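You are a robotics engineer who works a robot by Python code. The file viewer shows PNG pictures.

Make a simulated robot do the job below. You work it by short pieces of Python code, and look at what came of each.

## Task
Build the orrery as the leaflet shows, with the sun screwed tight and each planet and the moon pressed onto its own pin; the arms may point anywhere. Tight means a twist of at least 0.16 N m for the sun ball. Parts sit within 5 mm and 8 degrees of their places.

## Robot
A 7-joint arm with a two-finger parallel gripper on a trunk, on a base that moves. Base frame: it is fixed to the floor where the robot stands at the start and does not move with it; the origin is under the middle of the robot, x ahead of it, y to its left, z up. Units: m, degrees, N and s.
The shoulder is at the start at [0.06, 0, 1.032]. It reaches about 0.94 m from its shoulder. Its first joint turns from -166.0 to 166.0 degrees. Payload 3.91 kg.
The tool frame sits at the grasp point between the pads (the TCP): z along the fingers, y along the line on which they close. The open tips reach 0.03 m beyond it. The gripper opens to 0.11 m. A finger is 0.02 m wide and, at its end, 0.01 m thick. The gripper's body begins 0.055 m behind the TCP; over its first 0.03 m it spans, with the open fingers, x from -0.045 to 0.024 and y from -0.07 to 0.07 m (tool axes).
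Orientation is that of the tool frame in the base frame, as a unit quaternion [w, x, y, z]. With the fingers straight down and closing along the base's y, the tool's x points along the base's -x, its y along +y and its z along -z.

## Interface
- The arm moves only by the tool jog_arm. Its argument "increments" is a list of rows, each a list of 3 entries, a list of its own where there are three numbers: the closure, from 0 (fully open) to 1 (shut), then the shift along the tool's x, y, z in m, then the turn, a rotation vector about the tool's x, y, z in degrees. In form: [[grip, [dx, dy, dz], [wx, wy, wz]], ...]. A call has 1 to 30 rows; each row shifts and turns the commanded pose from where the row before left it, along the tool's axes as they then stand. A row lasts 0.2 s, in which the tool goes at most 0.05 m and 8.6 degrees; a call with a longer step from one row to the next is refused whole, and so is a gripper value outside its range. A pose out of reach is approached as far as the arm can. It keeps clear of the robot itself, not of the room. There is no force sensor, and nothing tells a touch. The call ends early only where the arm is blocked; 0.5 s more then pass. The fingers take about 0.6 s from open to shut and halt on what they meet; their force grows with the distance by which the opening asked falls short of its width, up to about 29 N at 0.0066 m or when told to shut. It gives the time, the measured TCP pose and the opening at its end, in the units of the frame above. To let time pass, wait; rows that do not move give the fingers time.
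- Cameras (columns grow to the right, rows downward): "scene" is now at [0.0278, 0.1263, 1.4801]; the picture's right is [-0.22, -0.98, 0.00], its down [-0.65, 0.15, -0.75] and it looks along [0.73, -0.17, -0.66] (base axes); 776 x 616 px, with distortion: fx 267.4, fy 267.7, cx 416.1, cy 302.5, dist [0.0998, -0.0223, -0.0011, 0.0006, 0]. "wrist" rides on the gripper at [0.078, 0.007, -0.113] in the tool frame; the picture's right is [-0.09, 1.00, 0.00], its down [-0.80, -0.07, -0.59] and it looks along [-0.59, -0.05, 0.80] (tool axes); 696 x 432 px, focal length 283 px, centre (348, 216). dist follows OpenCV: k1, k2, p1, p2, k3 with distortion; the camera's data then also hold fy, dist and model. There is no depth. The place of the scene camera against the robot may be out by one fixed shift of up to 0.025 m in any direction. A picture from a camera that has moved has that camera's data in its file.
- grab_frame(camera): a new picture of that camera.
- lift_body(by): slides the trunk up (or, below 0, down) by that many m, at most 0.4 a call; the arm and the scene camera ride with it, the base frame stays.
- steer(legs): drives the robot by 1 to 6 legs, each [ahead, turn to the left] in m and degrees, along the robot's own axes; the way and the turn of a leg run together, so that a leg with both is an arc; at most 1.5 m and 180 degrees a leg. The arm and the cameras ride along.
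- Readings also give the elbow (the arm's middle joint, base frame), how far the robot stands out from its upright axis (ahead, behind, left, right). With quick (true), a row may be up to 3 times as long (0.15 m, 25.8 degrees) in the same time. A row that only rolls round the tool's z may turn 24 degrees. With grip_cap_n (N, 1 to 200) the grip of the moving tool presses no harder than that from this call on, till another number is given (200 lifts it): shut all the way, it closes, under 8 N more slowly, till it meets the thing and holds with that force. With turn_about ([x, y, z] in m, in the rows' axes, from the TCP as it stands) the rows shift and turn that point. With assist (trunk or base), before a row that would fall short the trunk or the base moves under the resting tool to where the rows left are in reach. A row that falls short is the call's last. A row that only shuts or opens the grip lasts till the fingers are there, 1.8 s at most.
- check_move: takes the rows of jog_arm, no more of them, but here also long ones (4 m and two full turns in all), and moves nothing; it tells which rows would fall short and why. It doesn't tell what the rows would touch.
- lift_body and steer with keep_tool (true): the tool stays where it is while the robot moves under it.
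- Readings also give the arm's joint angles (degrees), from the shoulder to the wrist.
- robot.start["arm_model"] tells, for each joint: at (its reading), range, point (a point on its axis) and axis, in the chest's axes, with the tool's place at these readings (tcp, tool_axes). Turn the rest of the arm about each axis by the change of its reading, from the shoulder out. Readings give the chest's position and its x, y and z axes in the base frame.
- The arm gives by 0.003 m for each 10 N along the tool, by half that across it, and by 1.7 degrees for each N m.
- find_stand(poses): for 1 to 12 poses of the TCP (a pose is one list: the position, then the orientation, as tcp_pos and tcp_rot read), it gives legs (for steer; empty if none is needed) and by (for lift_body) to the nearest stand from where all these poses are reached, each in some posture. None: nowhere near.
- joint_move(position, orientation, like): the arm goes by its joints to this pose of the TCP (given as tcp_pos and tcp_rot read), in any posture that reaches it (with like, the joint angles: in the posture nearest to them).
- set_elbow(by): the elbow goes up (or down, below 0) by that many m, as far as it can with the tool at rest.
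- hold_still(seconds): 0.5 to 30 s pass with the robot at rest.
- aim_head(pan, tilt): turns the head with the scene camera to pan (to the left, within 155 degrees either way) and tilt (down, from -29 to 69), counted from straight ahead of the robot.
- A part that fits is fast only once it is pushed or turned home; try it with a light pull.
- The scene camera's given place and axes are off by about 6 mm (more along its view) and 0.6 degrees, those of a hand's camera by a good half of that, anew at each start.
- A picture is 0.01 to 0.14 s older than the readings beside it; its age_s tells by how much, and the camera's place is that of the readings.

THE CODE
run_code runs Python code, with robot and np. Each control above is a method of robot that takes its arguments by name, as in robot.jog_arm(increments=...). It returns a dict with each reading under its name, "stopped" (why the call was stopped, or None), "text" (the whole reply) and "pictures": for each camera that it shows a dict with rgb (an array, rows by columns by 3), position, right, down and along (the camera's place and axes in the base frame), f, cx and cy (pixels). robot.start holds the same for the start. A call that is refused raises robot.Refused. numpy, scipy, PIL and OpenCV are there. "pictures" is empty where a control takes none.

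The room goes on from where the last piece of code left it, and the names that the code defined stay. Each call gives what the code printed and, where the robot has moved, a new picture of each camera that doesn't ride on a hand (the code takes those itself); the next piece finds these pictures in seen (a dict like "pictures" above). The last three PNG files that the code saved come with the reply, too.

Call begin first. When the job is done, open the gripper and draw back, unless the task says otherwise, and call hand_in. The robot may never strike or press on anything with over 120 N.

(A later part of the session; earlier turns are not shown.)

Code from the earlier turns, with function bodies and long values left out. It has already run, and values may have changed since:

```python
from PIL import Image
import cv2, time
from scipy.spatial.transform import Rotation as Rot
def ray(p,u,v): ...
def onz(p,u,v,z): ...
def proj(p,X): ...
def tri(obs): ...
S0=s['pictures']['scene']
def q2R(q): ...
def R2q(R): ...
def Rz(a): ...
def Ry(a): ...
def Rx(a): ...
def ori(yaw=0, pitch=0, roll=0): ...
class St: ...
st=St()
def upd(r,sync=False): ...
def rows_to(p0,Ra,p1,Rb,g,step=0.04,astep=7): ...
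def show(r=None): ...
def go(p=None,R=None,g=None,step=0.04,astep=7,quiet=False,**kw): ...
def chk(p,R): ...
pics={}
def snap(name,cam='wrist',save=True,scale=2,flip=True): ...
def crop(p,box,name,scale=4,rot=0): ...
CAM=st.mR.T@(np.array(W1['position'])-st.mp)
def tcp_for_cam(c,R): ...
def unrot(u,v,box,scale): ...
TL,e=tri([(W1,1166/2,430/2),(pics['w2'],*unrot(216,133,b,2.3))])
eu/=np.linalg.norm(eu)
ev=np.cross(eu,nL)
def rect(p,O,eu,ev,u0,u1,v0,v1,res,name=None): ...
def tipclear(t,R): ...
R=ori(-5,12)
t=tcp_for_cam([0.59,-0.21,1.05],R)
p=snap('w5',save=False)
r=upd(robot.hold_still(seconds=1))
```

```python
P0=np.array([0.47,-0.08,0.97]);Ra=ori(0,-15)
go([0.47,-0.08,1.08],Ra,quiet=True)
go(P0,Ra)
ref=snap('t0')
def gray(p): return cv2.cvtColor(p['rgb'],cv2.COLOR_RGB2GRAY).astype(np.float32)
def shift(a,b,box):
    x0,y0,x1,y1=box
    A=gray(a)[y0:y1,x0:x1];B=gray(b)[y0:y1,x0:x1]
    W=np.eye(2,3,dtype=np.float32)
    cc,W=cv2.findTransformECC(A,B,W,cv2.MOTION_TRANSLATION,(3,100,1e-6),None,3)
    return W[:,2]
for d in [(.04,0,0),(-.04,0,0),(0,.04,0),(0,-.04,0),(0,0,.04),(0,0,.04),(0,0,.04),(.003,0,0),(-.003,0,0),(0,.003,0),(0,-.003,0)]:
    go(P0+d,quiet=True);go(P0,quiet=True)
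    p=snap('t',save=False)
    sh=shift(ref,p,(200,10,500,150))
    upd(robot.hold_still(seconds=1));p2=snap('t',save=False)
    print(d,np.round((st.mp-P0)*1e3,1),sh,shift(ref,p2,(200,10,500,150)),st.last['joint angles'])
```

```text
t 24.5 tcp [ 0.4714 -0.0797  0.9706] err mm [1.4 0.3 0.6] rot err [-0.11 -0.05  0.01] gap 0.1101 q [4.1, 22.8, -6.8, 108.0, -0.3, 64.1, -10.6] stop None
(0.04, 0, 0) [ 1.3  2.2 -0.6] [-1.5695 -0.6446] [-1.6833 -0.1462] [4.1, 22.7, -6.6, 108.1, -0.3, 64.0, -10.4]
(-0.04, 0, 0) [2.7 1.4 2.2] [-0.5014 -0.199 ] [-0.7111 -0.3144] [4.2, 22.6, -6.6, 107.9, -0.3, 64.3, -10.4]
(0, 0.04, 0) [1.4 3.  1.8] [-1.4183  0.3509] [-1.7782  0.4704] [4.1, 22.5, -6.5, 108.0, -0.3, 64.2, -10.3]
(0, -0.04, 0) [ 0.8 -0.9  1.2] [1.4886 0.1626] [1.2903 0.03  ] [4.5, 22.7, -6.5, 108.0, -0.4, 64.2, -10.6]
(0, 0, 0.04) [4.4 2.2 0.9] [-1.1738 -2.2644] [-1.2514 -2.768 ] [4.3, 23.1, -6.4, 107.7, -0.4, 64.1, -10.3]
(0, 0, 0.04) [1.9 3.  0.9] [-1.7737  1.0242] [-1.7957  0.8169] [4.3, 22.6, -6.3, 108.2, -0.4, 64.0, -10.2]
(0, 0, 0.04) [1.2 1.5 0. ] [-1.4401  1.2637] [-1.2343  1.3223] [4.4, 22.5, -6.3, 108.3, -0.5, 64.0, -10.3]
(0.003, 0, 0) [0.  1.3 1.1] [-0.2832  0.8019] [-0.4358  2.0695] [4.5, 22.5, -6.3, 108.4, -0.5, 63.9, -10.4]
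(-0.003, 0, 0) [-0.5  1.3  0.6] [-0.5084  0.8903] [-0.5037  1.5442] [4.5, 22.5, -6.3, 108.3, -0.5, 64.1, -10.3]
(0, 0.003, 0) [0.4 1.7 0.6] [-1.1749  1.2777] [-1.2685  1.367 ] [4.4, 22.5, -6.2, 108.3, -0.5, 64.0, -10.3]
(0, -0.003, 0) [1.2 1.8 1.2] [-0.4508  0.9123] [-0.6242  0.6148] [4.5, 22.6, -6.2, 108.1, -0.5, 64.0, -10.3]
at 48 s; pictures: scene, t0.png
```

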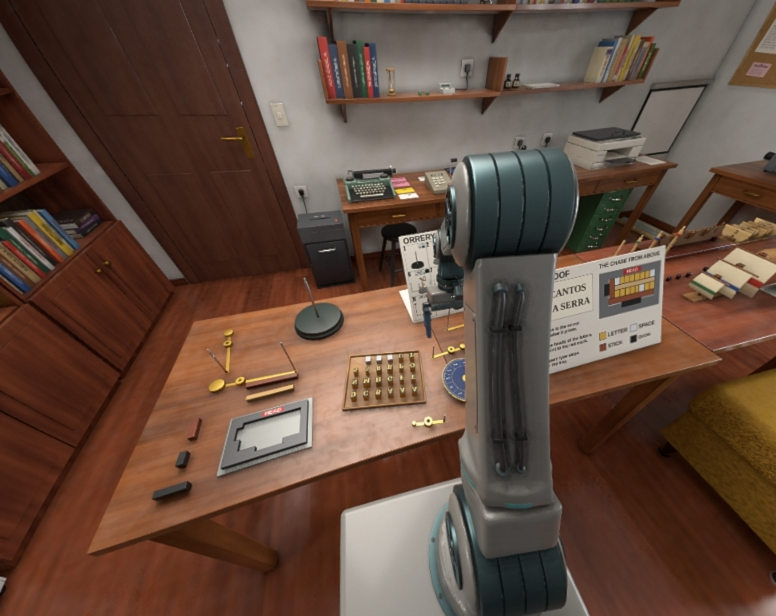

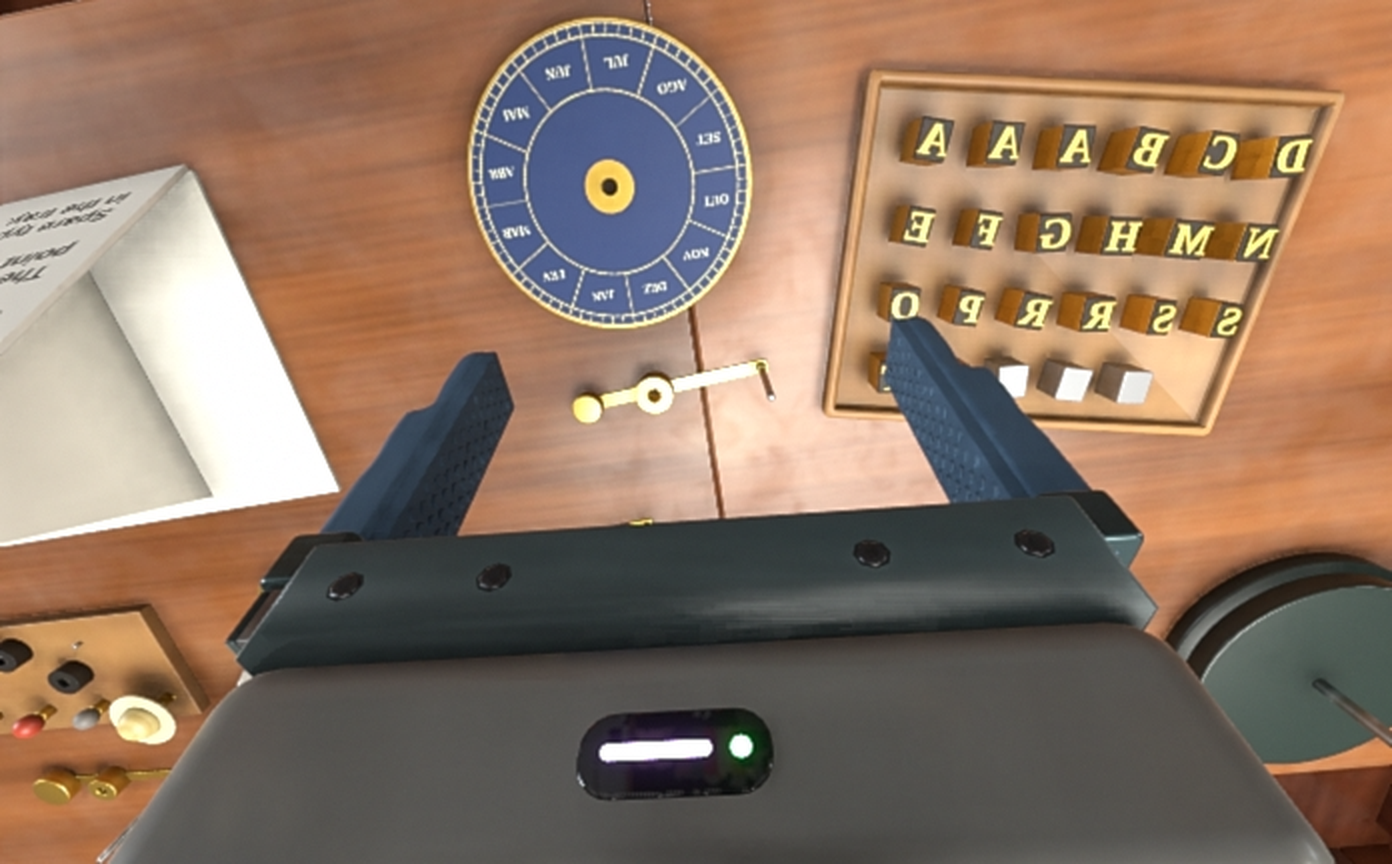

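```python
go([0.47,-0.02,1.15],ori(0,0),quiet=True)
go([0.40,0.16,1.28],ori(90,0))
r=upd(robot.aim_head(pan=0,tilt=20));print(r['text'])
p=snap('g1','scene',save=False)
print({k:v for k,v in p.items() if k!='rgb'})
rect(p,st.mp,st.mR[:,0],st.mR[:,2],-0.15,0.15,-0.3,0.06,0.0004,'g1')
```

```text
t 52.8 tcp [0.4006 0.1608 1.2799] err mm [ 0.6  0.8 -0.1] rot err [-0.32  0.    0.08] gap 0.1101 q [-14.6, -0.7, 10.7, 84.7, -0.1, 96.0, -64.7] stop None
time_s: 54.0
tcp_pos: [0.401, 0.1605, 1.2795]
tcp_rot: [-0.001, -0.706, 0.708, -0.002]
finger_gap: 0.1101
joint angles: [-14.5, -0.7, 10.7, 84.8, -0.1, 96.0, -64.6]
elbow: [0.0913, 0.0159, 1.4127]
trunk travel left (down, up): [-0.477, 0.133]
robot x, y, heading: [-0.0054, 0.0009, -0.2]
stands out: [0.471, 0.25, 0.258, 0.258]
chest position: [0.0, 0.0003, 1.0318]
chest axes: [[1.0, 0.0, 0.0], [0.0, 1.0, -0.0001], [0.0, 0.0001, 1.0]]
head pan, tilt: [-0.1, 20.0]
{'position': array([0.0457, 0.15  , 1.5237]), 'right': array([-0.0014, -1.    ,  0.0001]), 'down': array([-0.3423,  0.0004, -0.9396]), 'along': array([ 0.9396, -0.0014, -0.3423]), 'f': 267.4, 'cx': 416.1, 'cy': 302.5, 'fy': 267.7, 'dist': array([ 0.0998, -0.0223, -0.0011,  0.0006,  0.    ]), 'model': 'radial', 'age_s': 0.036, 'tcp': array([0.401 , 0.1605, 1.2795]), 'tR': array([[-0.0028, -1.    ,  0.0014],
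       [-1.    ,  0.0028, -0.0042],
       [ 0.0042, -0.0014, -1.    ]])}
at 54 s; pictures: scene, g1.png
```

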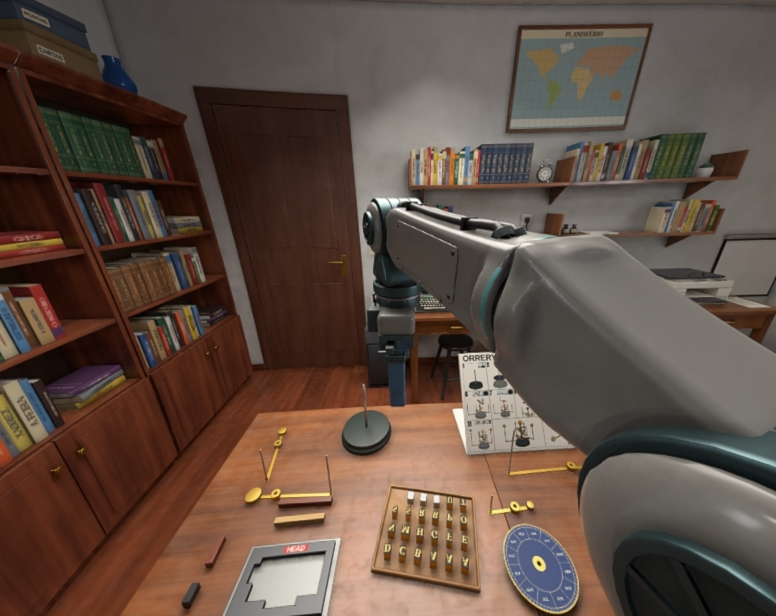

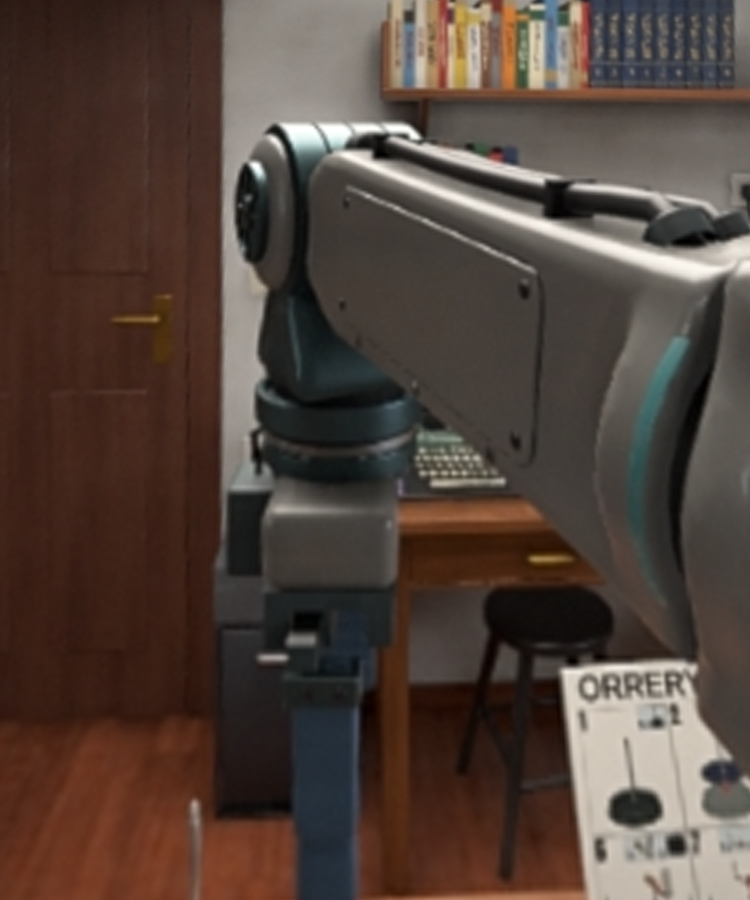

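```python
go([0.40,0.16,1.36],ori(0,0),quiet=True,astep=8)
go([0.40,0.16,1.36],ori(-90,0),astep=8)
p=snap('g1','scene',save=False)
rect(p,st.mp,st.mR[:,0],st.mR[:,2],-0.15,0.15,-0.3,0.06,0.0004,'g1')
upd(robot.aim_head(pan=60,tilt=69));snap('h1','scene',scale=1)
upd(robot.aim_head(pan=-100,tilt=60));snap('h2','scene',scale=1)
upd(robot.aim_head(pan=140,tilt=55))
```

```text
t 59.8 tcp [0.3995 0.1614 1.3608] err mm [-0.5  1.4  0.8] rot err [-0.16  0.16 -0.  ] gap 0.1101 q [-19.2, 3.8, 6.9, 65.8, -0.5, 110.6, 115.8] stop None
at 68 s; pictures: scene, g1.png, h1.png, h2.png
```

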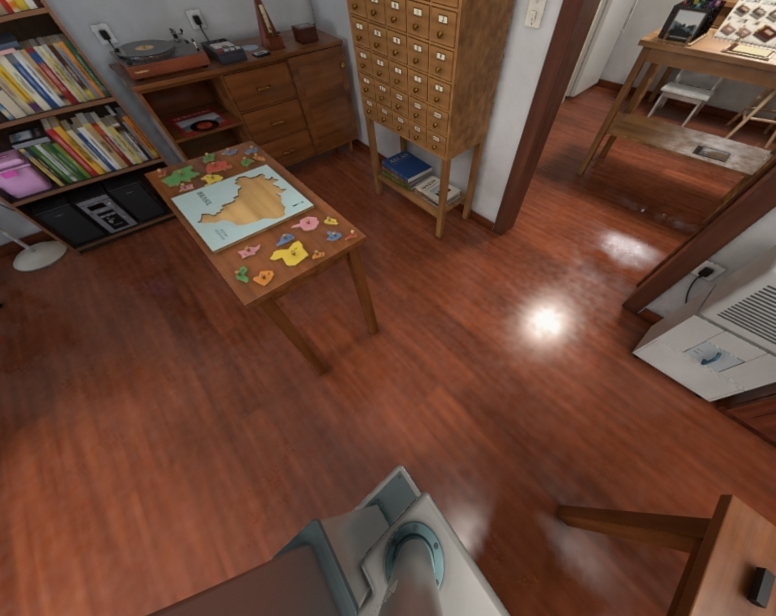

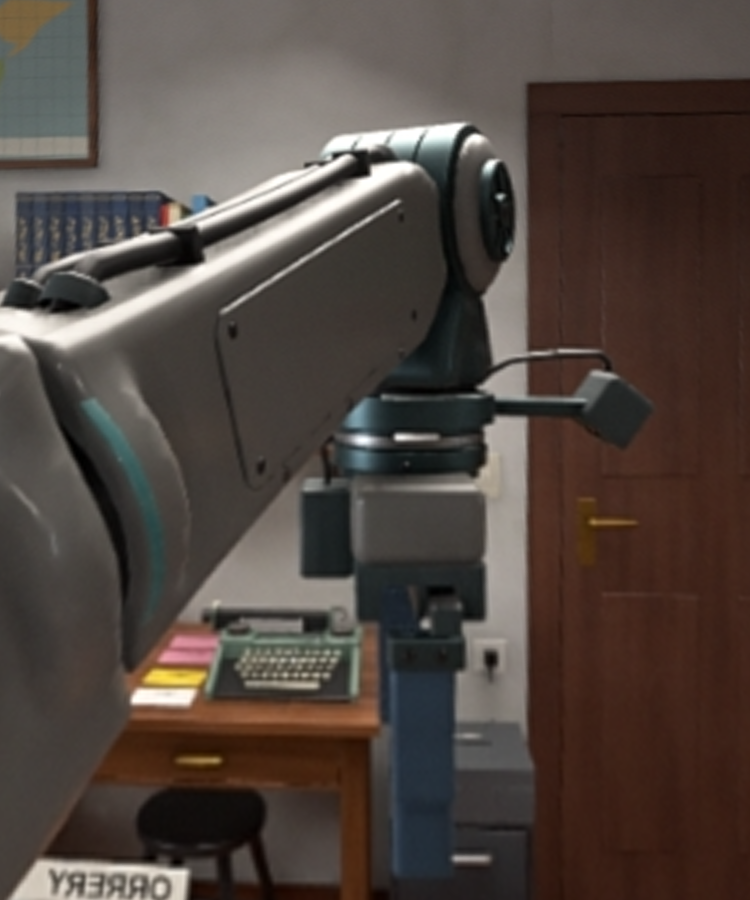

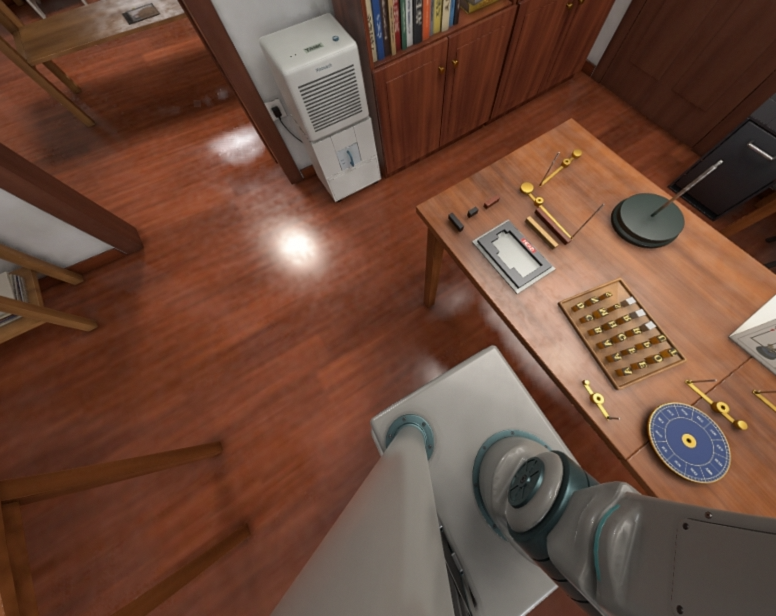

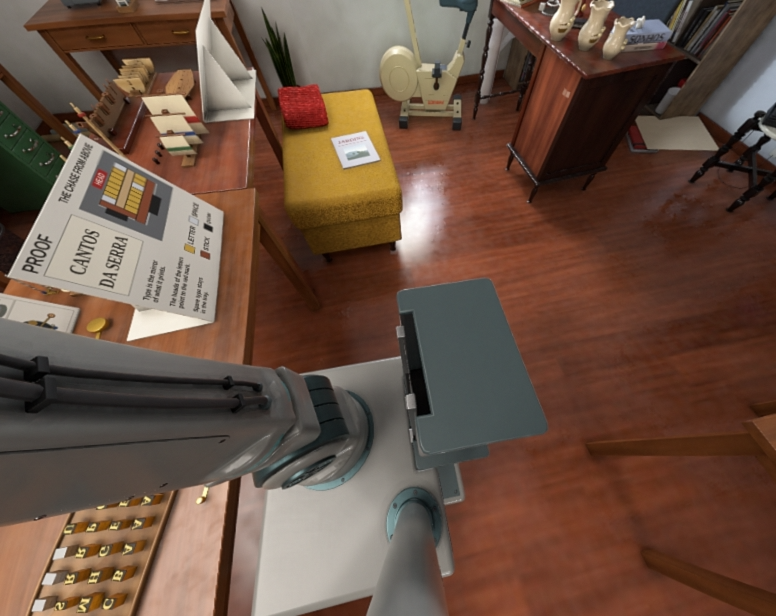

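```python
upd(robot.aim_head(pan=0,tilt=50))
go([0.42,0.25,1.15],ori(-90,0),quiet=True)
go([0.40,0.45,1.02],ori(-125,15))
p=snap('b1',save=False);crop(p,(0,0,696,300),'b1',2,180)
go([0.25,0.50,1.0],ori(-100,20))
p=snap('b2',save=False);crop(p,(0,0,696,300),'b2',2,180)
```

```text
t 74.0 tcp [0.3996 0.4533 1.0198] err mm [-0.4  3.3 -0.2] rot err [-0.14  0.09  0.04] gap 0.1101 q [-61.5, 41.5, -14.8, 67.9, 8.2, 86.9, 172.5] stop None
t 75.2 tcp [0.2504 0.5024 0.9995] err mm [ 0.4  2.4 -0.5] rot err [ 0.11 -0.22 -0.1 ] gap 0.1101 q [-75.8, 39.5, -8.9, 74.9, 1.4, 85.3, 167.7] stop None
at 75 s; pictures: scene, b1.png, b2.png
```

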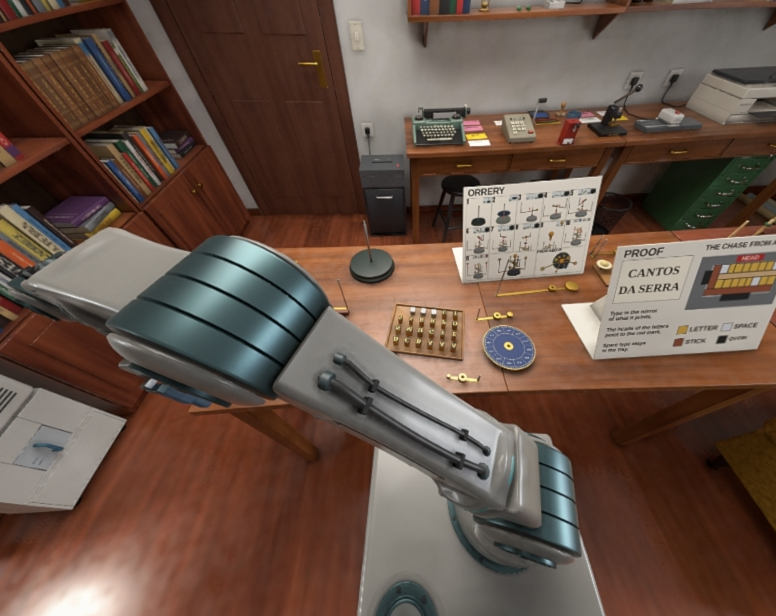

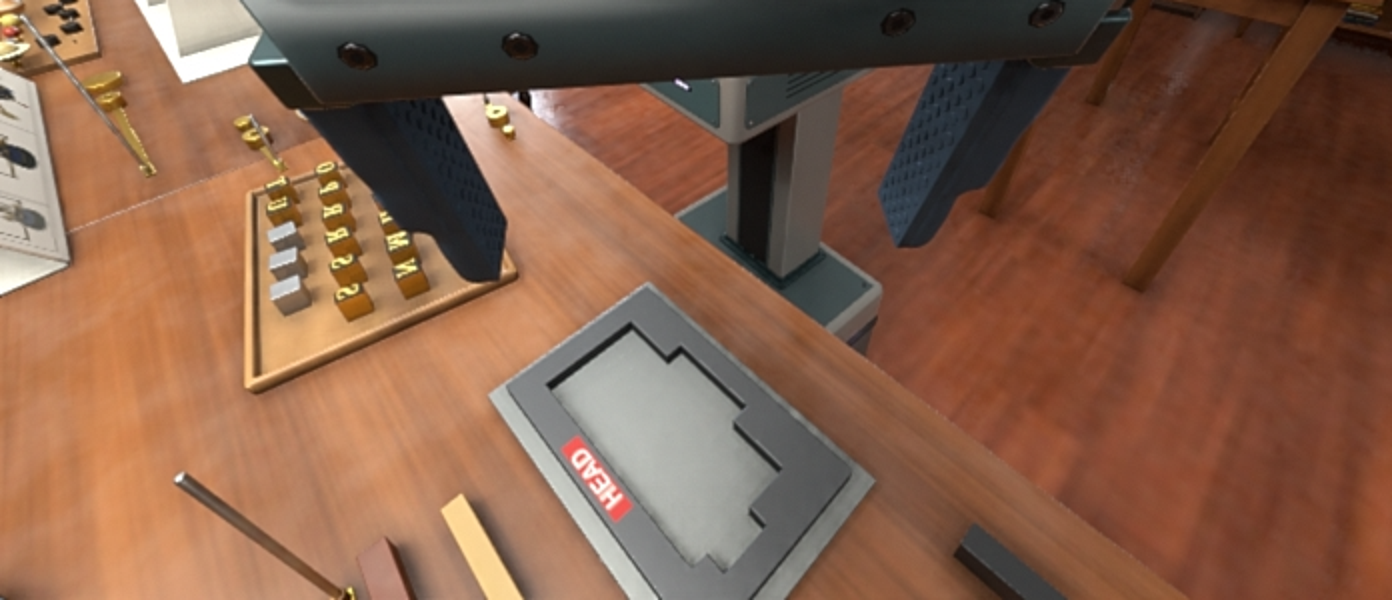

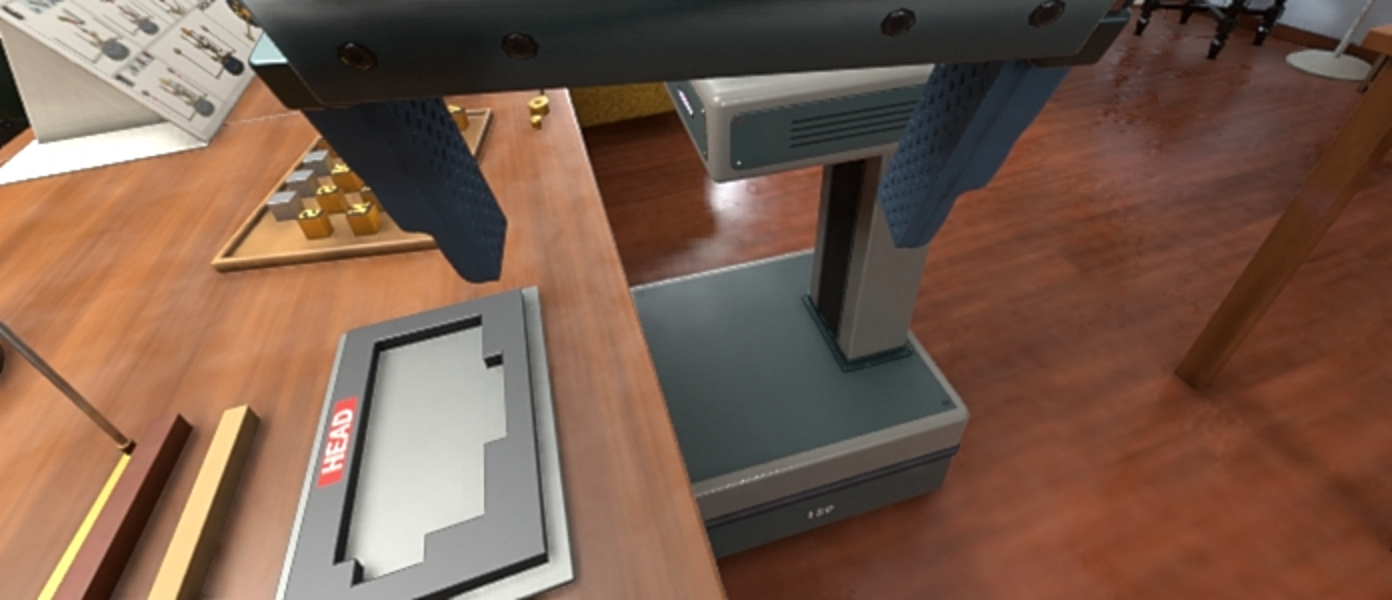

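```python
b=(0,0,696,300)
B1,B2=pics['b1'],pics['b2']
print('plat bottom corner',tri([(B1,*unrot(733,143,b,2)),(B2,*unrot(718,181,b,2))]))
print('plat top corner',tri([(B2,*unrot(712,88,b,2)),(S0,341,512),(pics['h1'],494,346)]))
print('chase corner',tri([(B1,*unrot(648,283,b,2)),(B2,*unrot(537,287,b,2))]))
print('chase corner',tri([(B1,*unrot(490,397,b,2)),(B2,*unrot(341,334,b,2))]))
print('tray corner',tri([(B1,*unrot(249,391,b,2)),(B2,*unrot(213,268,b,2))]))
for uv in [(569,92),(630,290),(724,598)]: print(onz(B2,*unrot(*uv,b,2),0.785))
print('leg',onz(pics['h1'],429,305,0),onz(pics['h2'],318,308,0),onz(S0,272,562,0),onz(S0,583,450,0))
go([0.45,0.45,1.1],ori(-30,0),quiet=True,astep=8)
go([0.58,0.42,1.06],ori(30,10))
p=snap('s1')
go([0.66,0.25,1.08],ori(10,15))
p=snap('s2')
```

```text
plat bottom corner (array([0.1622, 0.2156, 0.791 ]), [0.0002374855138729538, 0.0002374855138728113])
plat top corner (array([0.1671, 0.2272, 0.8857]), [0.0027942565047568806, 0.009292201064872148, 0.01166164303696974])
chase corner (array([0.323 , 0.2974, 0.7861]), [0.0004330836193700856, 0.00043308361937006973])
chase corner (array([0.4498, 0.3078, 0.7893]), [0.0012510140979899627, 0.001251014097990157])
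tray corner (array([0.5638, 0.2058, 0.7881]), [0.000206897832786084, 0.0002068978327861859])
[ 0.2769 -0.0227  0.785 ]
[0.2585 0.3181 0.785 ]
[0.2484 0.5129 0.785 ]
leg [0.2921 0.6402 0.    ] [ 0.362  -0.8226  0.    ] [0.3115 0.63   0.    ] [ 0.3903 -0.8071  0.    ]
t 79.9 tcp [0.5817 0.4221 1.0613] err mm [1.7 2.1 1.3] rot err [-0.26 -0.17 -0.  ] gap 0.1101 q [-33.0, 42.9, 13.4, 57.5, -12.2, 70.9, 15.3] stop None
t 81.5 tcp [0.6616 0.2535 1.0793] err mm [ 1.6  3.5 -0.7] rot err [ 0.07  0.13 -0.04] gap 0.1101 q [-19.6, 35.6, 7.6, 67.4, -9.3, 63.1, 18.4] stop None
at 82 s; pictures: scene, s1.png, s2.png
```

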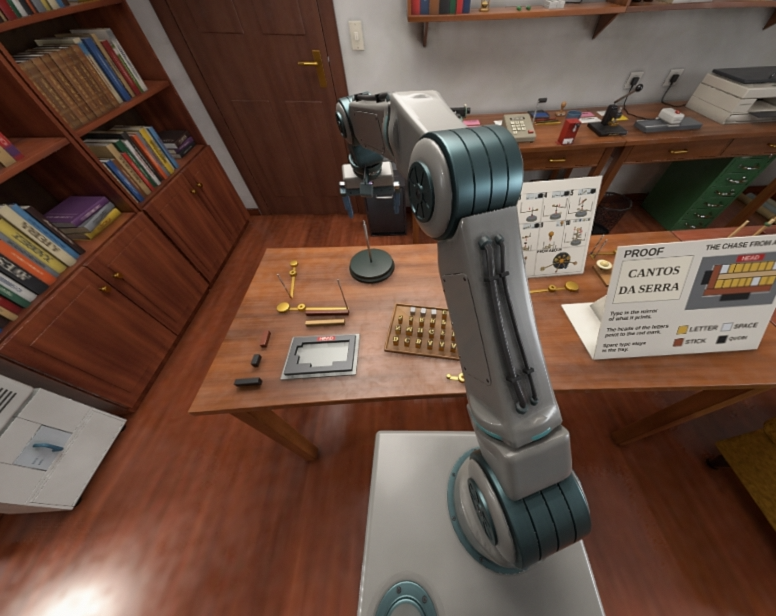

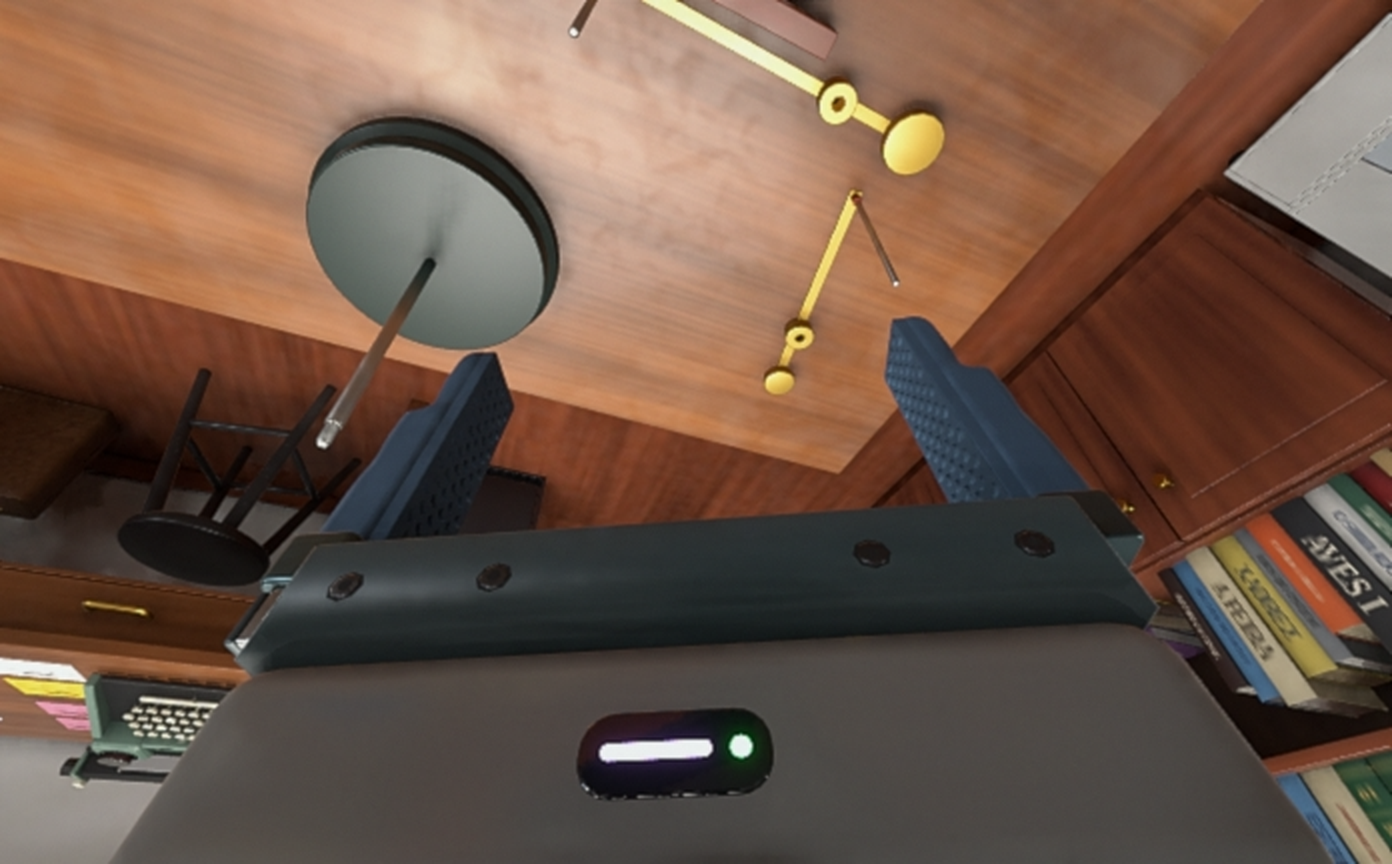

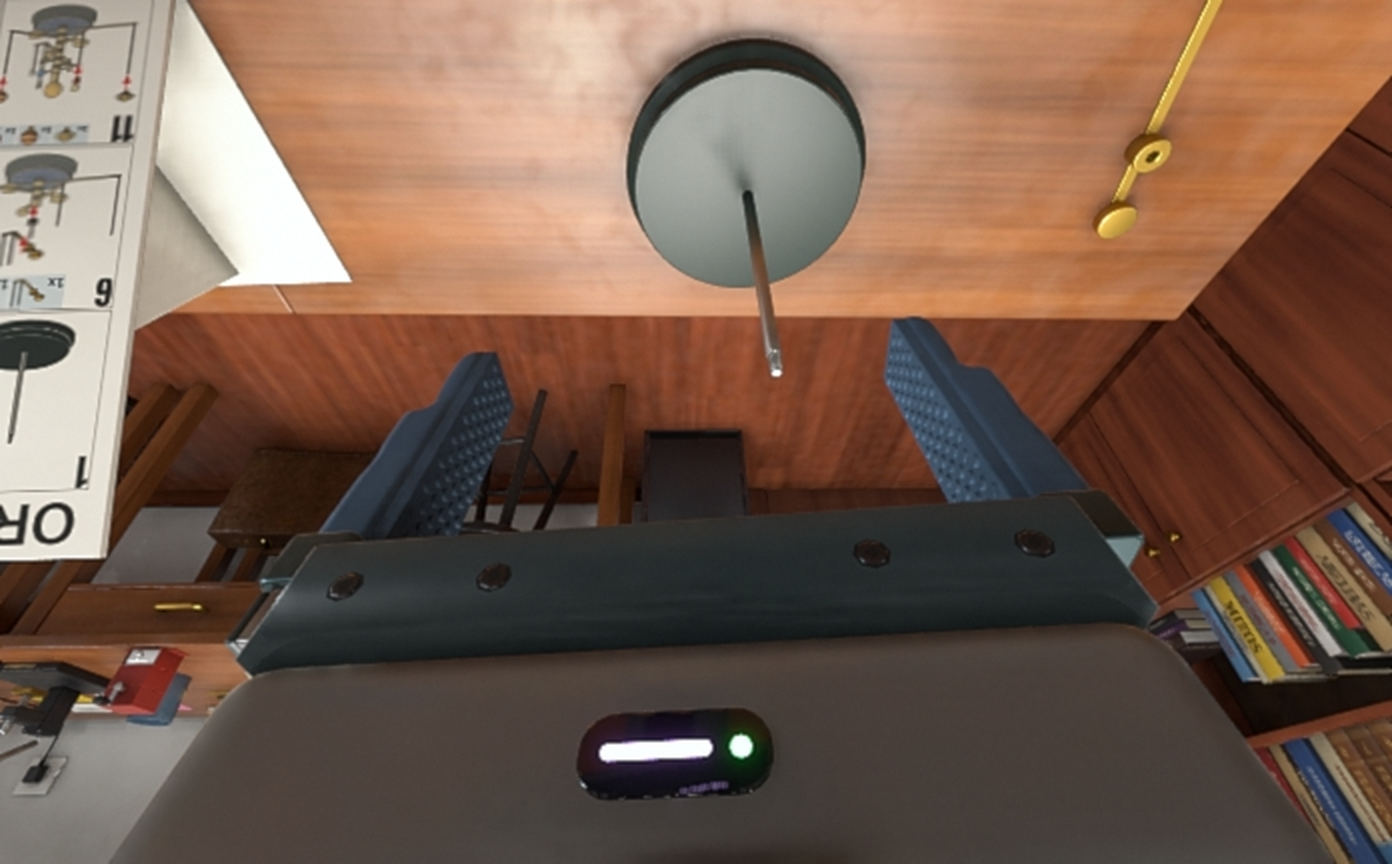

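```python
def look(X,d,yaw,pitch,roll=0,ang=20):
    # place the hand so that X lies d from the camera, ang degrees off the tool's z
    R=ori(yaw,pitch,roll)
    v=R@np.array([-np.sin(np.radians(ang)),0,np.cos(np.radians(ang))])
    return np.array(X)-d*v-R@CAM,R
cal=[]
X=np.array([0.44,0.0,0.79])
views=[(X,0.30,0,-15,0),(X,0.25,0,10,0),(X,0.25,45,0,0),(X,0.25,90,-10,0),(X,0.28,120,-15,0),(X+[0,.08,0],0.22,60,-20,10),(X+[0,.08,0],0.22,20,-20,-15),(X+[0,-.08,0],0.22,0,-20,15),(X+[0,-.08,0],0.22,-30,-10,0),(X,0.25,-60,5,0),(X,0.25,-90,-20,0),(X,0.3,-120,-10,0),(X+[0,.08,0],0.22,-80,10,10),(X+[0,-.1,0],0.22,-45,15,0),(X+[0,-.1,0],0.22,-10,25,0),(X+[0,.1,0],0.22,10,25,0)]
go([0.5,0.1,1.08],ori(0,0),quiet=True)
for i,v in enumerate(views):
    t,R=look(*v)
    print(i,t,(t+R@[0,0,.03])[2])
```

```text
0 [ 0.4599 -0.0078  0.9596] 0.9305748652522552
1 [ 0.4114 -0.0078  0.9088] 0.8792336964780885
2 [ 0.4402 -0.0109  0.9119] 0.8819425001512161
3 [0.4478 0.0137 0.9114] 0.8818576774823991
4 [0.436  0.0227 0.9396] 0.9106509712904205
5 [0.4776 0.0971 0.8746] 0.8467930256166296
6 [0.4664 0.1074 0.8761] 0.8488463367957346
7 [ 0.4728 -0.1118  0.8723] 0.8450347101678017
8 [ 0.4525 -0.0963  0.8819] 0.8523134448920328
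9 [0.4241 0.0118 0.9108] 0.8809341301335749
10 [ 0.4322 -0.0346  0.9072] 0.8789818057655071
11 [ 0.4307 -0.0005  0.9606] 0.9310980651330095
12 [0.4141 0.0888 0.8801] 0.850959069740556
13 [ 0.4191 -0.0902  0.8813] 0.8522795791829546
14 [ 0.402  -0.1013  0.8761] 0.8489219283449473
15 [0.4048 0.0858 0.8761] 0.8489219283449473
at 83 s; pictures: scene
```

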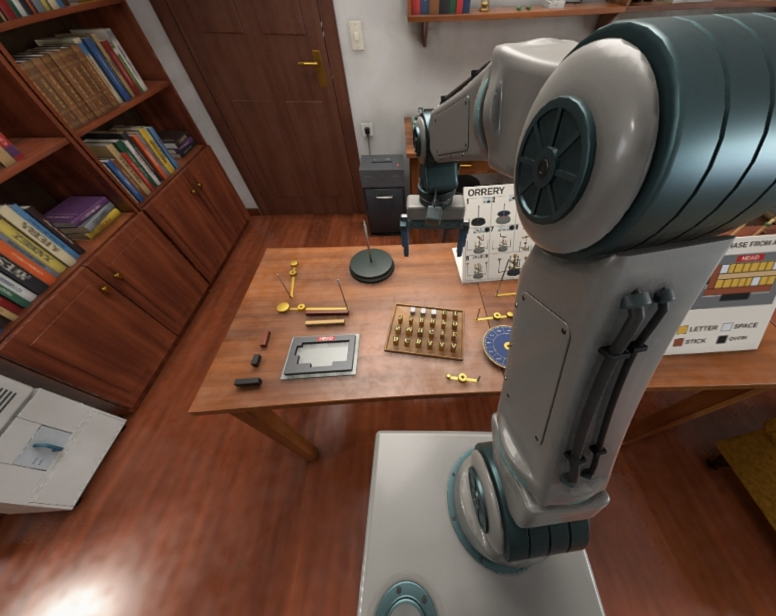

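```python
for i,v in enumerate(views):
    v=list(v);v[1]=max(v[1],0.25)
    t,R=look(*v)
    r=go(t,R,quiet=True,astep=8)
    if r['stopped']: break
    upd(robot.hold_still(seconds=0.5))
    cal.append(snap('c%d'%i,save=False))
    print(i,np.round((st.mp-st.p)*1e3,1),st.last['joint angles'])
go([0.45,0.0,1.0],ori(0,0))
ims=[cv2.resize(p['rgb'][:270],(348,135)) for p in cal]
Image.fromarray(np.vstack([np.hstack(ims[i:i+4]) for i in range(0,16,4)])).save('m.png')
```

```text
0 [ 1.2 -0.8  2.3] [1.6, 21.4, 0.7, 111.8, -0.4, 61.7, -0.7]
1 [2.  1.1 0.5] [2.4, 11.2, 1.0, 138.9, 0.5, 20.0, -1.9]
2 [0.3 2.  3. ] [10.5, 17.4, 10.4, 127.7, -5.6, 35.3, -41.0]
3 [0.3 0.6 2.3] [5.8, 19.3, 15.0, 125.9, -24.0, 39.3, -62.3]
4 [ 0.9 -0.1  2.3] [6.5, 12.6, 19.4, 130.9, -31.8, 37.1, -81.9]
5 [0.3 0.8 1.9] [-6.5, 34.1, 12.3, 103.7, -14.0, 65.3, -31.9]
6 [0.4 0.9 0.3] [-21.4, 31.7, 1.7, 107.9, -16.9, 62.2, 11.2]
7 [-2.2  0.2 -0.7] [19.5, 34.6, -0.4, 103.7, 8.6, 65.7, -22.2]
8 [ 0.1 -0.   1.2] [7.9, 23.6, -8.2, 118.1, 7.5, 48.4, 8.9]
9 [0.2 1.5 1.8] [-19.1, 15.1, -16.0, 132.1, -0.3, 31.1, 64.0]
10 [1.  0.2 2.1] [5.7, 20.4, -11.3, 127.2, 34.3, 44.2, 46.0]
11 [0.9 1.  0.7] [-12.5, 9.2, -18.7, 129.9, 19.6, 38.7, 99.0]
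12 [1.1 0.4 1.2] [-39.8, 14.6, -18.1, 136.6, -19.2, 22.9, 118.8]
13 [-1.9 -0.1  2.1] [-5.8, 11.7, -14.4, 140.5, -20.9, 17.2, 56.7]
14 [13.7  7.6  7.1] [3.4, 9.5, -9.9, 146.6, -27.7, 4.6, 40.1]
15 [61.6  3.9 10.1] [-20.9, 13.9, -6.2, 138.6, -28.0, 8.4, 47.8]
t 115.9 tcp [ 0.4934 -0.0182  1.0019] err mm [ 43.4 -18.2   1.9] rot err [  2.3    4.14 -15.18] gap 0.1101 q [12.8, 16.8, 10.9, 110.0, -0.6, 57.5, 13.3] stop None
at 116 s; pictures: scene, m.png
```

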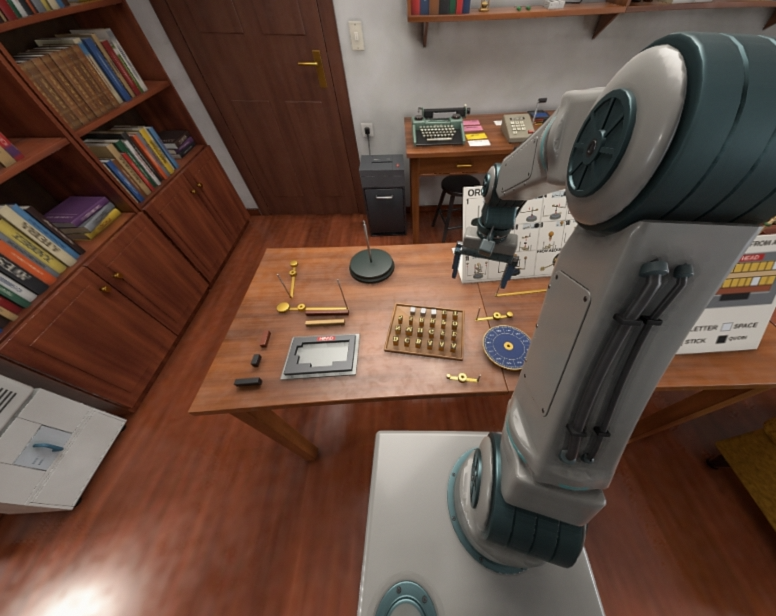

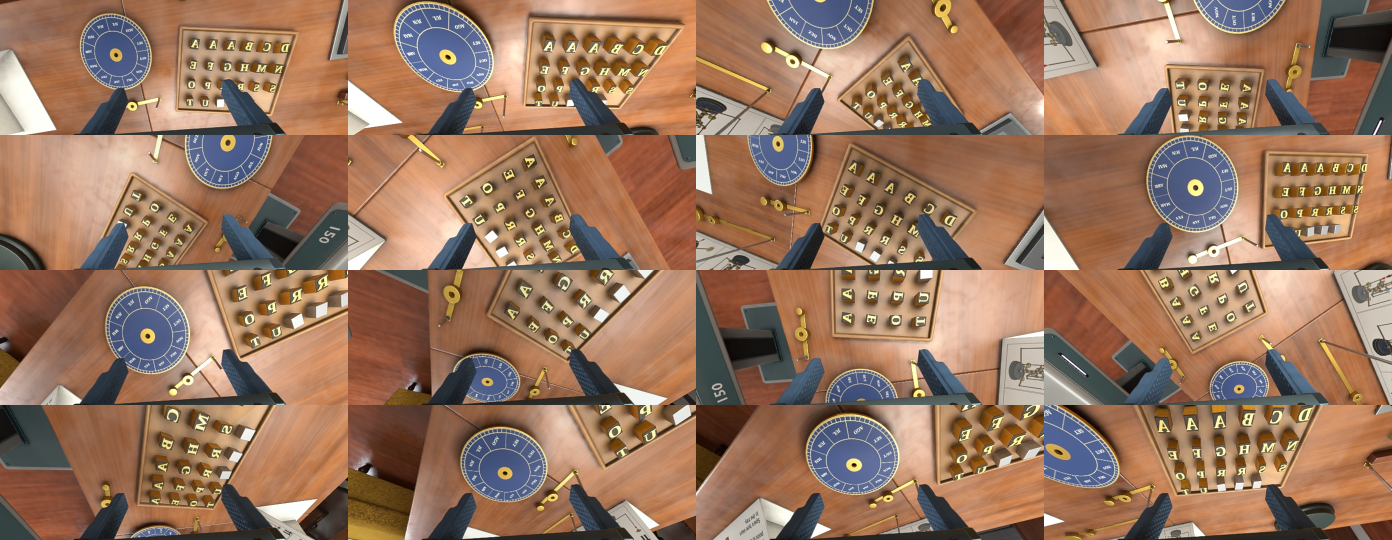

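```python
class Halt(Exception): pass
def go(p=None,R=None,g=None,step=0.04,astep=7,quiet=False,check=True,tol=0.007,**kw):
    p=st.p.copy() if p is None else np.array(p,float); R=st.R.copy() if R is None else R
    if g is not None: st.g=g
    rows=rows_to(st.p,st.R,p,R,st.g,step,astep)
    if check and (np.linalg.norm(p-st.p)>0.012 or Rot.from_matrix(R.T@st.R).magnitude()>0.05):
        c=robot.check_move(increments=rows if len(rows)<=30 else rows_to(st.p,st.R,p,R,st.g,0.1,15))
        if 'every row is in reach' not in c['text']: raise Halt('check: '+c['text'])
    for i in range(0,len(rows),30):
        r=robot.jog_arm(increments=rows[i:i+30],**kw); upd(r)
        if r['stopped']:
            upd(r,True); raise Halt('stopped: '+r['text'])
    st.p=p;st.R=R
    if np.linalg.norm(st.mp-p)>tol or np.degrees(Rot.from_matrix(R.T@st.mR).magnitude())>2.5:
        show(r); raise Halt('off aim: '+r['text'])
    if not quiet: show(r)
    return r
upd(st.last,True)
go([0.45,0.0,1.0],ori(0,0))

# gripper mask for the wrist picture
mask=np.full((432,696),255,np.uint8)
poly=np.array([(0,432),(50,432),(108,322),(135,265),(158,262),(198,203),(228,172),(252,172),(262,205),(240,264),(468,246),(440,190),(442,155),(468,155),(500,182),(535,242),(560,242),(576,270),(584,310),(670,432)])
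cv2.fillPoly(mask,[poly],0);mask=cv2.erode(mask,np.ones((7,7),np.uint8))
# match features in table-plane rectified pictures
sift=cv2.SIFT_create(3000,contrastThreshold=0.02)
res=0.0005;O=np.array([0.28,-0.25,0.80])
feats=[]
for p in cal+[pics['t0']]:
    q=dict(p);q['rgb']=mask
    im=rect(p,O,[0,1,0],[1,0,0],0,0.5,0,0.38,res);mk=rect(q,O,[0,1,0],[1,0,0],0,0.5,0,0.38,res)
    mk=cv2.erode((mk>200).astype(np.uint8)*255,np.ones((9,9),np.uint8))
    kp,de=sift.detectAndCompute(cv2.cvtColor(im,cv2.COLOR_RGB2GRAY),mk)
    xy=np.array([k.pt for k in kp]);Xw=O+np.c_[xy[:,1]*res,xy[:,0]*res,0*xy[:,0]]
    feats.append((proj(p,Xw),de,Xw))
print([len(f[0]) for f in feats])
PP=cal+[pics['t0']]
bf=cv2.BFMatcher();pairs=[]
for i in range(len(PP)):
    for j in range(i+1,len(PP)):
        D=np.linalg.norm(feats[i][2][:,None]-feats[j][2][None],axis=2)<0.018
        for m in bf.knnMatch(feats[i][1],feats[j][1],k=2,mask=D.astype(np.uint8)):
            if len(m)==2 and m[0].distance<0.6*m[1].distance and m[0].distance<200:
                pairs.append((i,j,*feats[i][0][m[0].queryIdx],*feats[j][0][m[0].trainIdx]))
pairs=np.array(pairs);print(pairs.shape)
```

```text
t 116.9 tcp [ 0.4497 -0.0001  1.0018] err mm [-0.3 -0.1  1.8] rot err [-0.34 -0.11 -0.34] gap 0.1101 q [12.1, 9.2, 13.5, 120.7, -3.2, 50.4, 3.6] stop None
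[1623, 1887, 1103, 971, 1201, 818, 1407, 2002, 1647, 1215, 1042, 1296, 998, 1383, 1638, 1491, 1865]
(15304, 6)
at 117 s; pictures: scene
```

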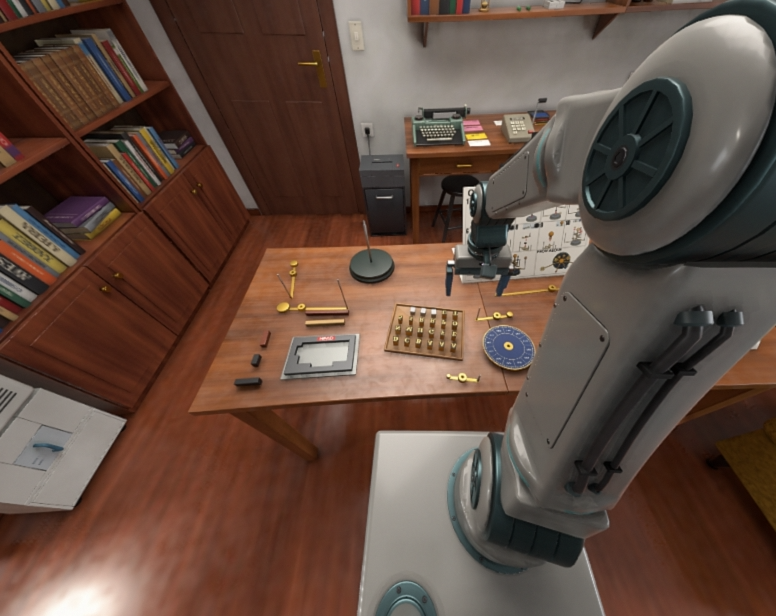

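```python
from scipy.optimize import least_squares
def camR(p):
    M=np.c_[p['right'],p['down'],p['along']];U,_,V=np.linalg.svd(M);return U@V
Cp=np.array([p['position'] for p in PP]);CR=np.array([camR(p) for p in PP])
RC=Rot.from_matrix(np.array([p['tR'].T@camR(p) for p in PP])).mean().as_matrix()
TC=np.mean([p['tR'].T@(p['position']-p['tcp']) for p in PP],0)
print(RC,TC,np.std([p['tR'].T@(p['position']-p['tcp']) for p in PP],0))
rng=np.random.default_rng(0)
sel=[]
for i in range(17):
    for j in range(17):
        k=np.where((pairs[:,0]==i)&(pairs[:,1]==j))[0]
        if len(k): sel+=list(rng.permutation(k)[:50])
pr=pairs[sel];I=pr[:,0].astype(int);J=pr[:,1].astype(int);N=len(PP)
def model(x):
    dt,dr=x[:3]*1e-3,np.radians(x[3:6]);f=282.6+x[6];k1=x[7]*0.01;cx=347.5;cy=215.5
    e=x[8:].reshape(N,6)
    Rr=Rot.from_rotvec(np.radians(e[:,3:])).as_matrix()@CR@Rot.from_rotvec(dr).as_matrix()
    C=Cp+CR@dt+e[:,:3]*1e-3
    def rr(ix,uv):
        n=(uv-[cx,cy])/f;n=n*(1+k1*(n**2).sum(1,keepdims=True))
        d=np.einsum('nij,nj->ni',Rr[ix],np.c_[n,np.ones(len(n))]);return d/np.linalg.norm(d,axis=1,keepdims=True)
    a=rr(I,pr[:,2:4]);b_=rr(J,pr[:,4:6]);n=np.cross(a,b_);nn=np.linalg.norm(n,axis=1);B=C[J]-C[I]
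    dist=(B*n).sum(1)/nn
    ta=(np.cross(B,b_)*n).sum(1)/nn**2
    return dist,C[I]+a*ta[:,None],e,nn
def fun(x,fix):
    d,_,e,nn=model(x);r=d/0.0004
    r=np.sign(r)*np.sqrt(np.log1p(r**2))*0.5
    return np.r_[r,(e[:,:3]/0.3).ravel(),(e[:,3:]/0.08).ravel(),x[:3]/4,x[3:6]/0.5,x[6]/fix,x[7]/fix]
for fix in (3,0.001):
    sol=least_squares(fun,np.zeros(8+6*N),args=(fix,));x=sol.x
    d,Xp,e,nn=model(x);sd=np.sqrt(np.diag(np.linalg.inv(sol.jac.T@sol.jac)))[:8]
    print(x[:8],sd,'med mm',np.median(abs(d))*1e3,'noise',e.std(0))
h,ed=np.histogram(Xp[(nn>0.25)&(abs(d)<3e-4),2],np.arange(0.775,0.82,0.001));print(list(zip(np.round(ed,3),h)))
```

```text
[[-0.0875 -0.8009 -0.5924]
 [ 0.9962 -0.0704 -0.052 ]
 [-0.0001 -0.5947  0.804 ]] [ 0.0783  0.0066 -0.1137] [0.0005 0.0008 0.0011]
[-0.3263 -1.5768 -3.0708  0.1169  0.3     0.1707 -0.337   0.0709] [0.1481 0.3343 0.554  0.0552 0.0423 0.0696 0.5009 0.0781] med mm 0.15744511741044917 noise [0.3001 0.3282 0.4297 0.0651 0.0853 0.0387]
[-0.3259 -1.5381 -3.2586  0.1349  0.3023  0.1683 -0.      0.    ] [0.1475 0.3226 0.4991 0.0516 0.0421 0.0695 0.001  0.001 ] med mm 0.1569276628927443 noise [0.3002 0.3281 0.4349 0.0668 0.0856 0.0429]
[(np.float64(0.775), np.int64(0)), (np.float64(0.776), np.int64(1)), (np.float64(0.777), np.int64(0)), (np.float64(0.778), np.int64(0)), (np.float64(0.779), np.int64(1)), (np.float64(0.78), np.int64(1)), (np.float64(0.781), np.int64(10)), (np.float64(0.782), np.int64(3)), (np.float64(0.783), np.int64(6)), (np.float64(0.784), np.int64(4)), (np.float64(0.785), np.int64(2)), (np.float64(0.786), np.int64(6)), (np.float64(0.787), np.int64(2)), (np.float64(0.788), np.int64(2)), (np.float64(0.789), np.int64(7)), (np.float64(0.79), np.int64(1)), (np.float64(0.791), np.int64(2)), (np.float64(0.792), np.int64(0)),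 (np.float64(0.793), np.int64(2)), (np.float64(0.794), np.int64(1)), (np.float64(0.795), np.int64(0)), (np.float64(0.796), np.int64(4)), (np.float64(0.797), np.int64(6)), (np.float64(0.798), np.int64(51)), (np.float64(0.799), np.int64(1143)), (np.float64(0.8), np.int64(690)), (np.float64(0.801), np.int64(31)), (np.float64(0.802), np.int64(1)), (np.float64(0.803), np.int64(1)), (np.float64(0.804), np.int64(0)), (np.float64(0.805), np.int64(3)), (np.float64(0.806), np.int64(5)), (np.float64(0.807), np.int64(13)), (np.float64(0.808), np.int64(45)), (np.float64(0.809), np.int64(816)), (np.float64(0.81), np.int64(610)), (np.float64(0.811), np.int64(15)), (np.float64(0.812), np.int64(0)), (np.float64(0.813), np.int64(0)), (np.float64(0.814), np.int64(1)), (np.float64(0.815), np.int64(2)), (np.float64(0.816), np.int64(0)), (np.float64(0.817), np.int64(0)), (np.float64(0.818), np.int64(0))]
at 117 s; pictures: none, as the robot has not moved
```

```python
DT=x[:3]*1e-3;DR=Rot.from_rotvec(np.radians(x[3:6])).as_matrix()
print([np.round((p['tR'].T@(p['position']-p['tcp'])-TC)*1e3,1) for p in PP])
print(robot.grab_frame(camera='wrist').keys())
def fixpic(p):
    if p.get('fixed') or 'dist' in p: return p
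    R=camR(p);p['raw']=(np.array(p['position']),R)
    p['position']=np.array(p['position'])+R@DT;R=R@DR
    p['right'],p['down'],p['along']=R.T;p['cx']=347.5;p['cy']=215.5;p['fixed']=True
    return p
for p in pics.values(): fixpic(p)
def snap(name,cam='wrist',save=False,scale=2,wait=0.5):
    if wait: upd(robot.hold_still(seconds=wait))
    r=robot.grab_frame(camera=cam); p=r['pictures'][cam]; p['tcp']=st.mp.copy(); p['tR']=st.mR.copy(); pics[name]=p
    fixpic(p)
    if save:
        im=Image.fromarray(p['rgb'][:280] if cam=='wrist' else p['rgb'])
        im.resize((im.width*scale,im.height*scale),Image.BICUBIC).save(name+'.png')
    return p
DIAL=onz(pics['t0'],609/2,186/2,0.80);print(DIAL)
```

```text
[array([-0.8,  0.3,  1.3]), array([ 0. , -1.2, -1.1]), array([ 0.7, -1.3,  0.5]), array([ 0.4, -0.3, -0. ]), array([-0.7,  0.7, -0.2]), array([ 1.1,  1. , -0.9]), array([-0.2, -0.3, -2. ]), array([0.3, 1.3, 0.8]), array([ 0.2, -0.7, -0.2]), array([ 0.5, -0.1, -2.3]), array([0.4, 0.6, 1.7]), array([-0.2,  0.9,  0.1]), array([-0.5, -0.5,  1.4]), array([-0.3,  0. , -1. ]), array([-0.9,  0.6,  0.8]), array([-0.2, -1.1,  0.8]), array([0. , 0. , 0.4])]
dict_keys(['stopped', 'text', 'taken', 'pictures'])
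[ 0.4081 -0.1198  0.8   ]
at 117 s; pictures: none, as the robot has not moved
```

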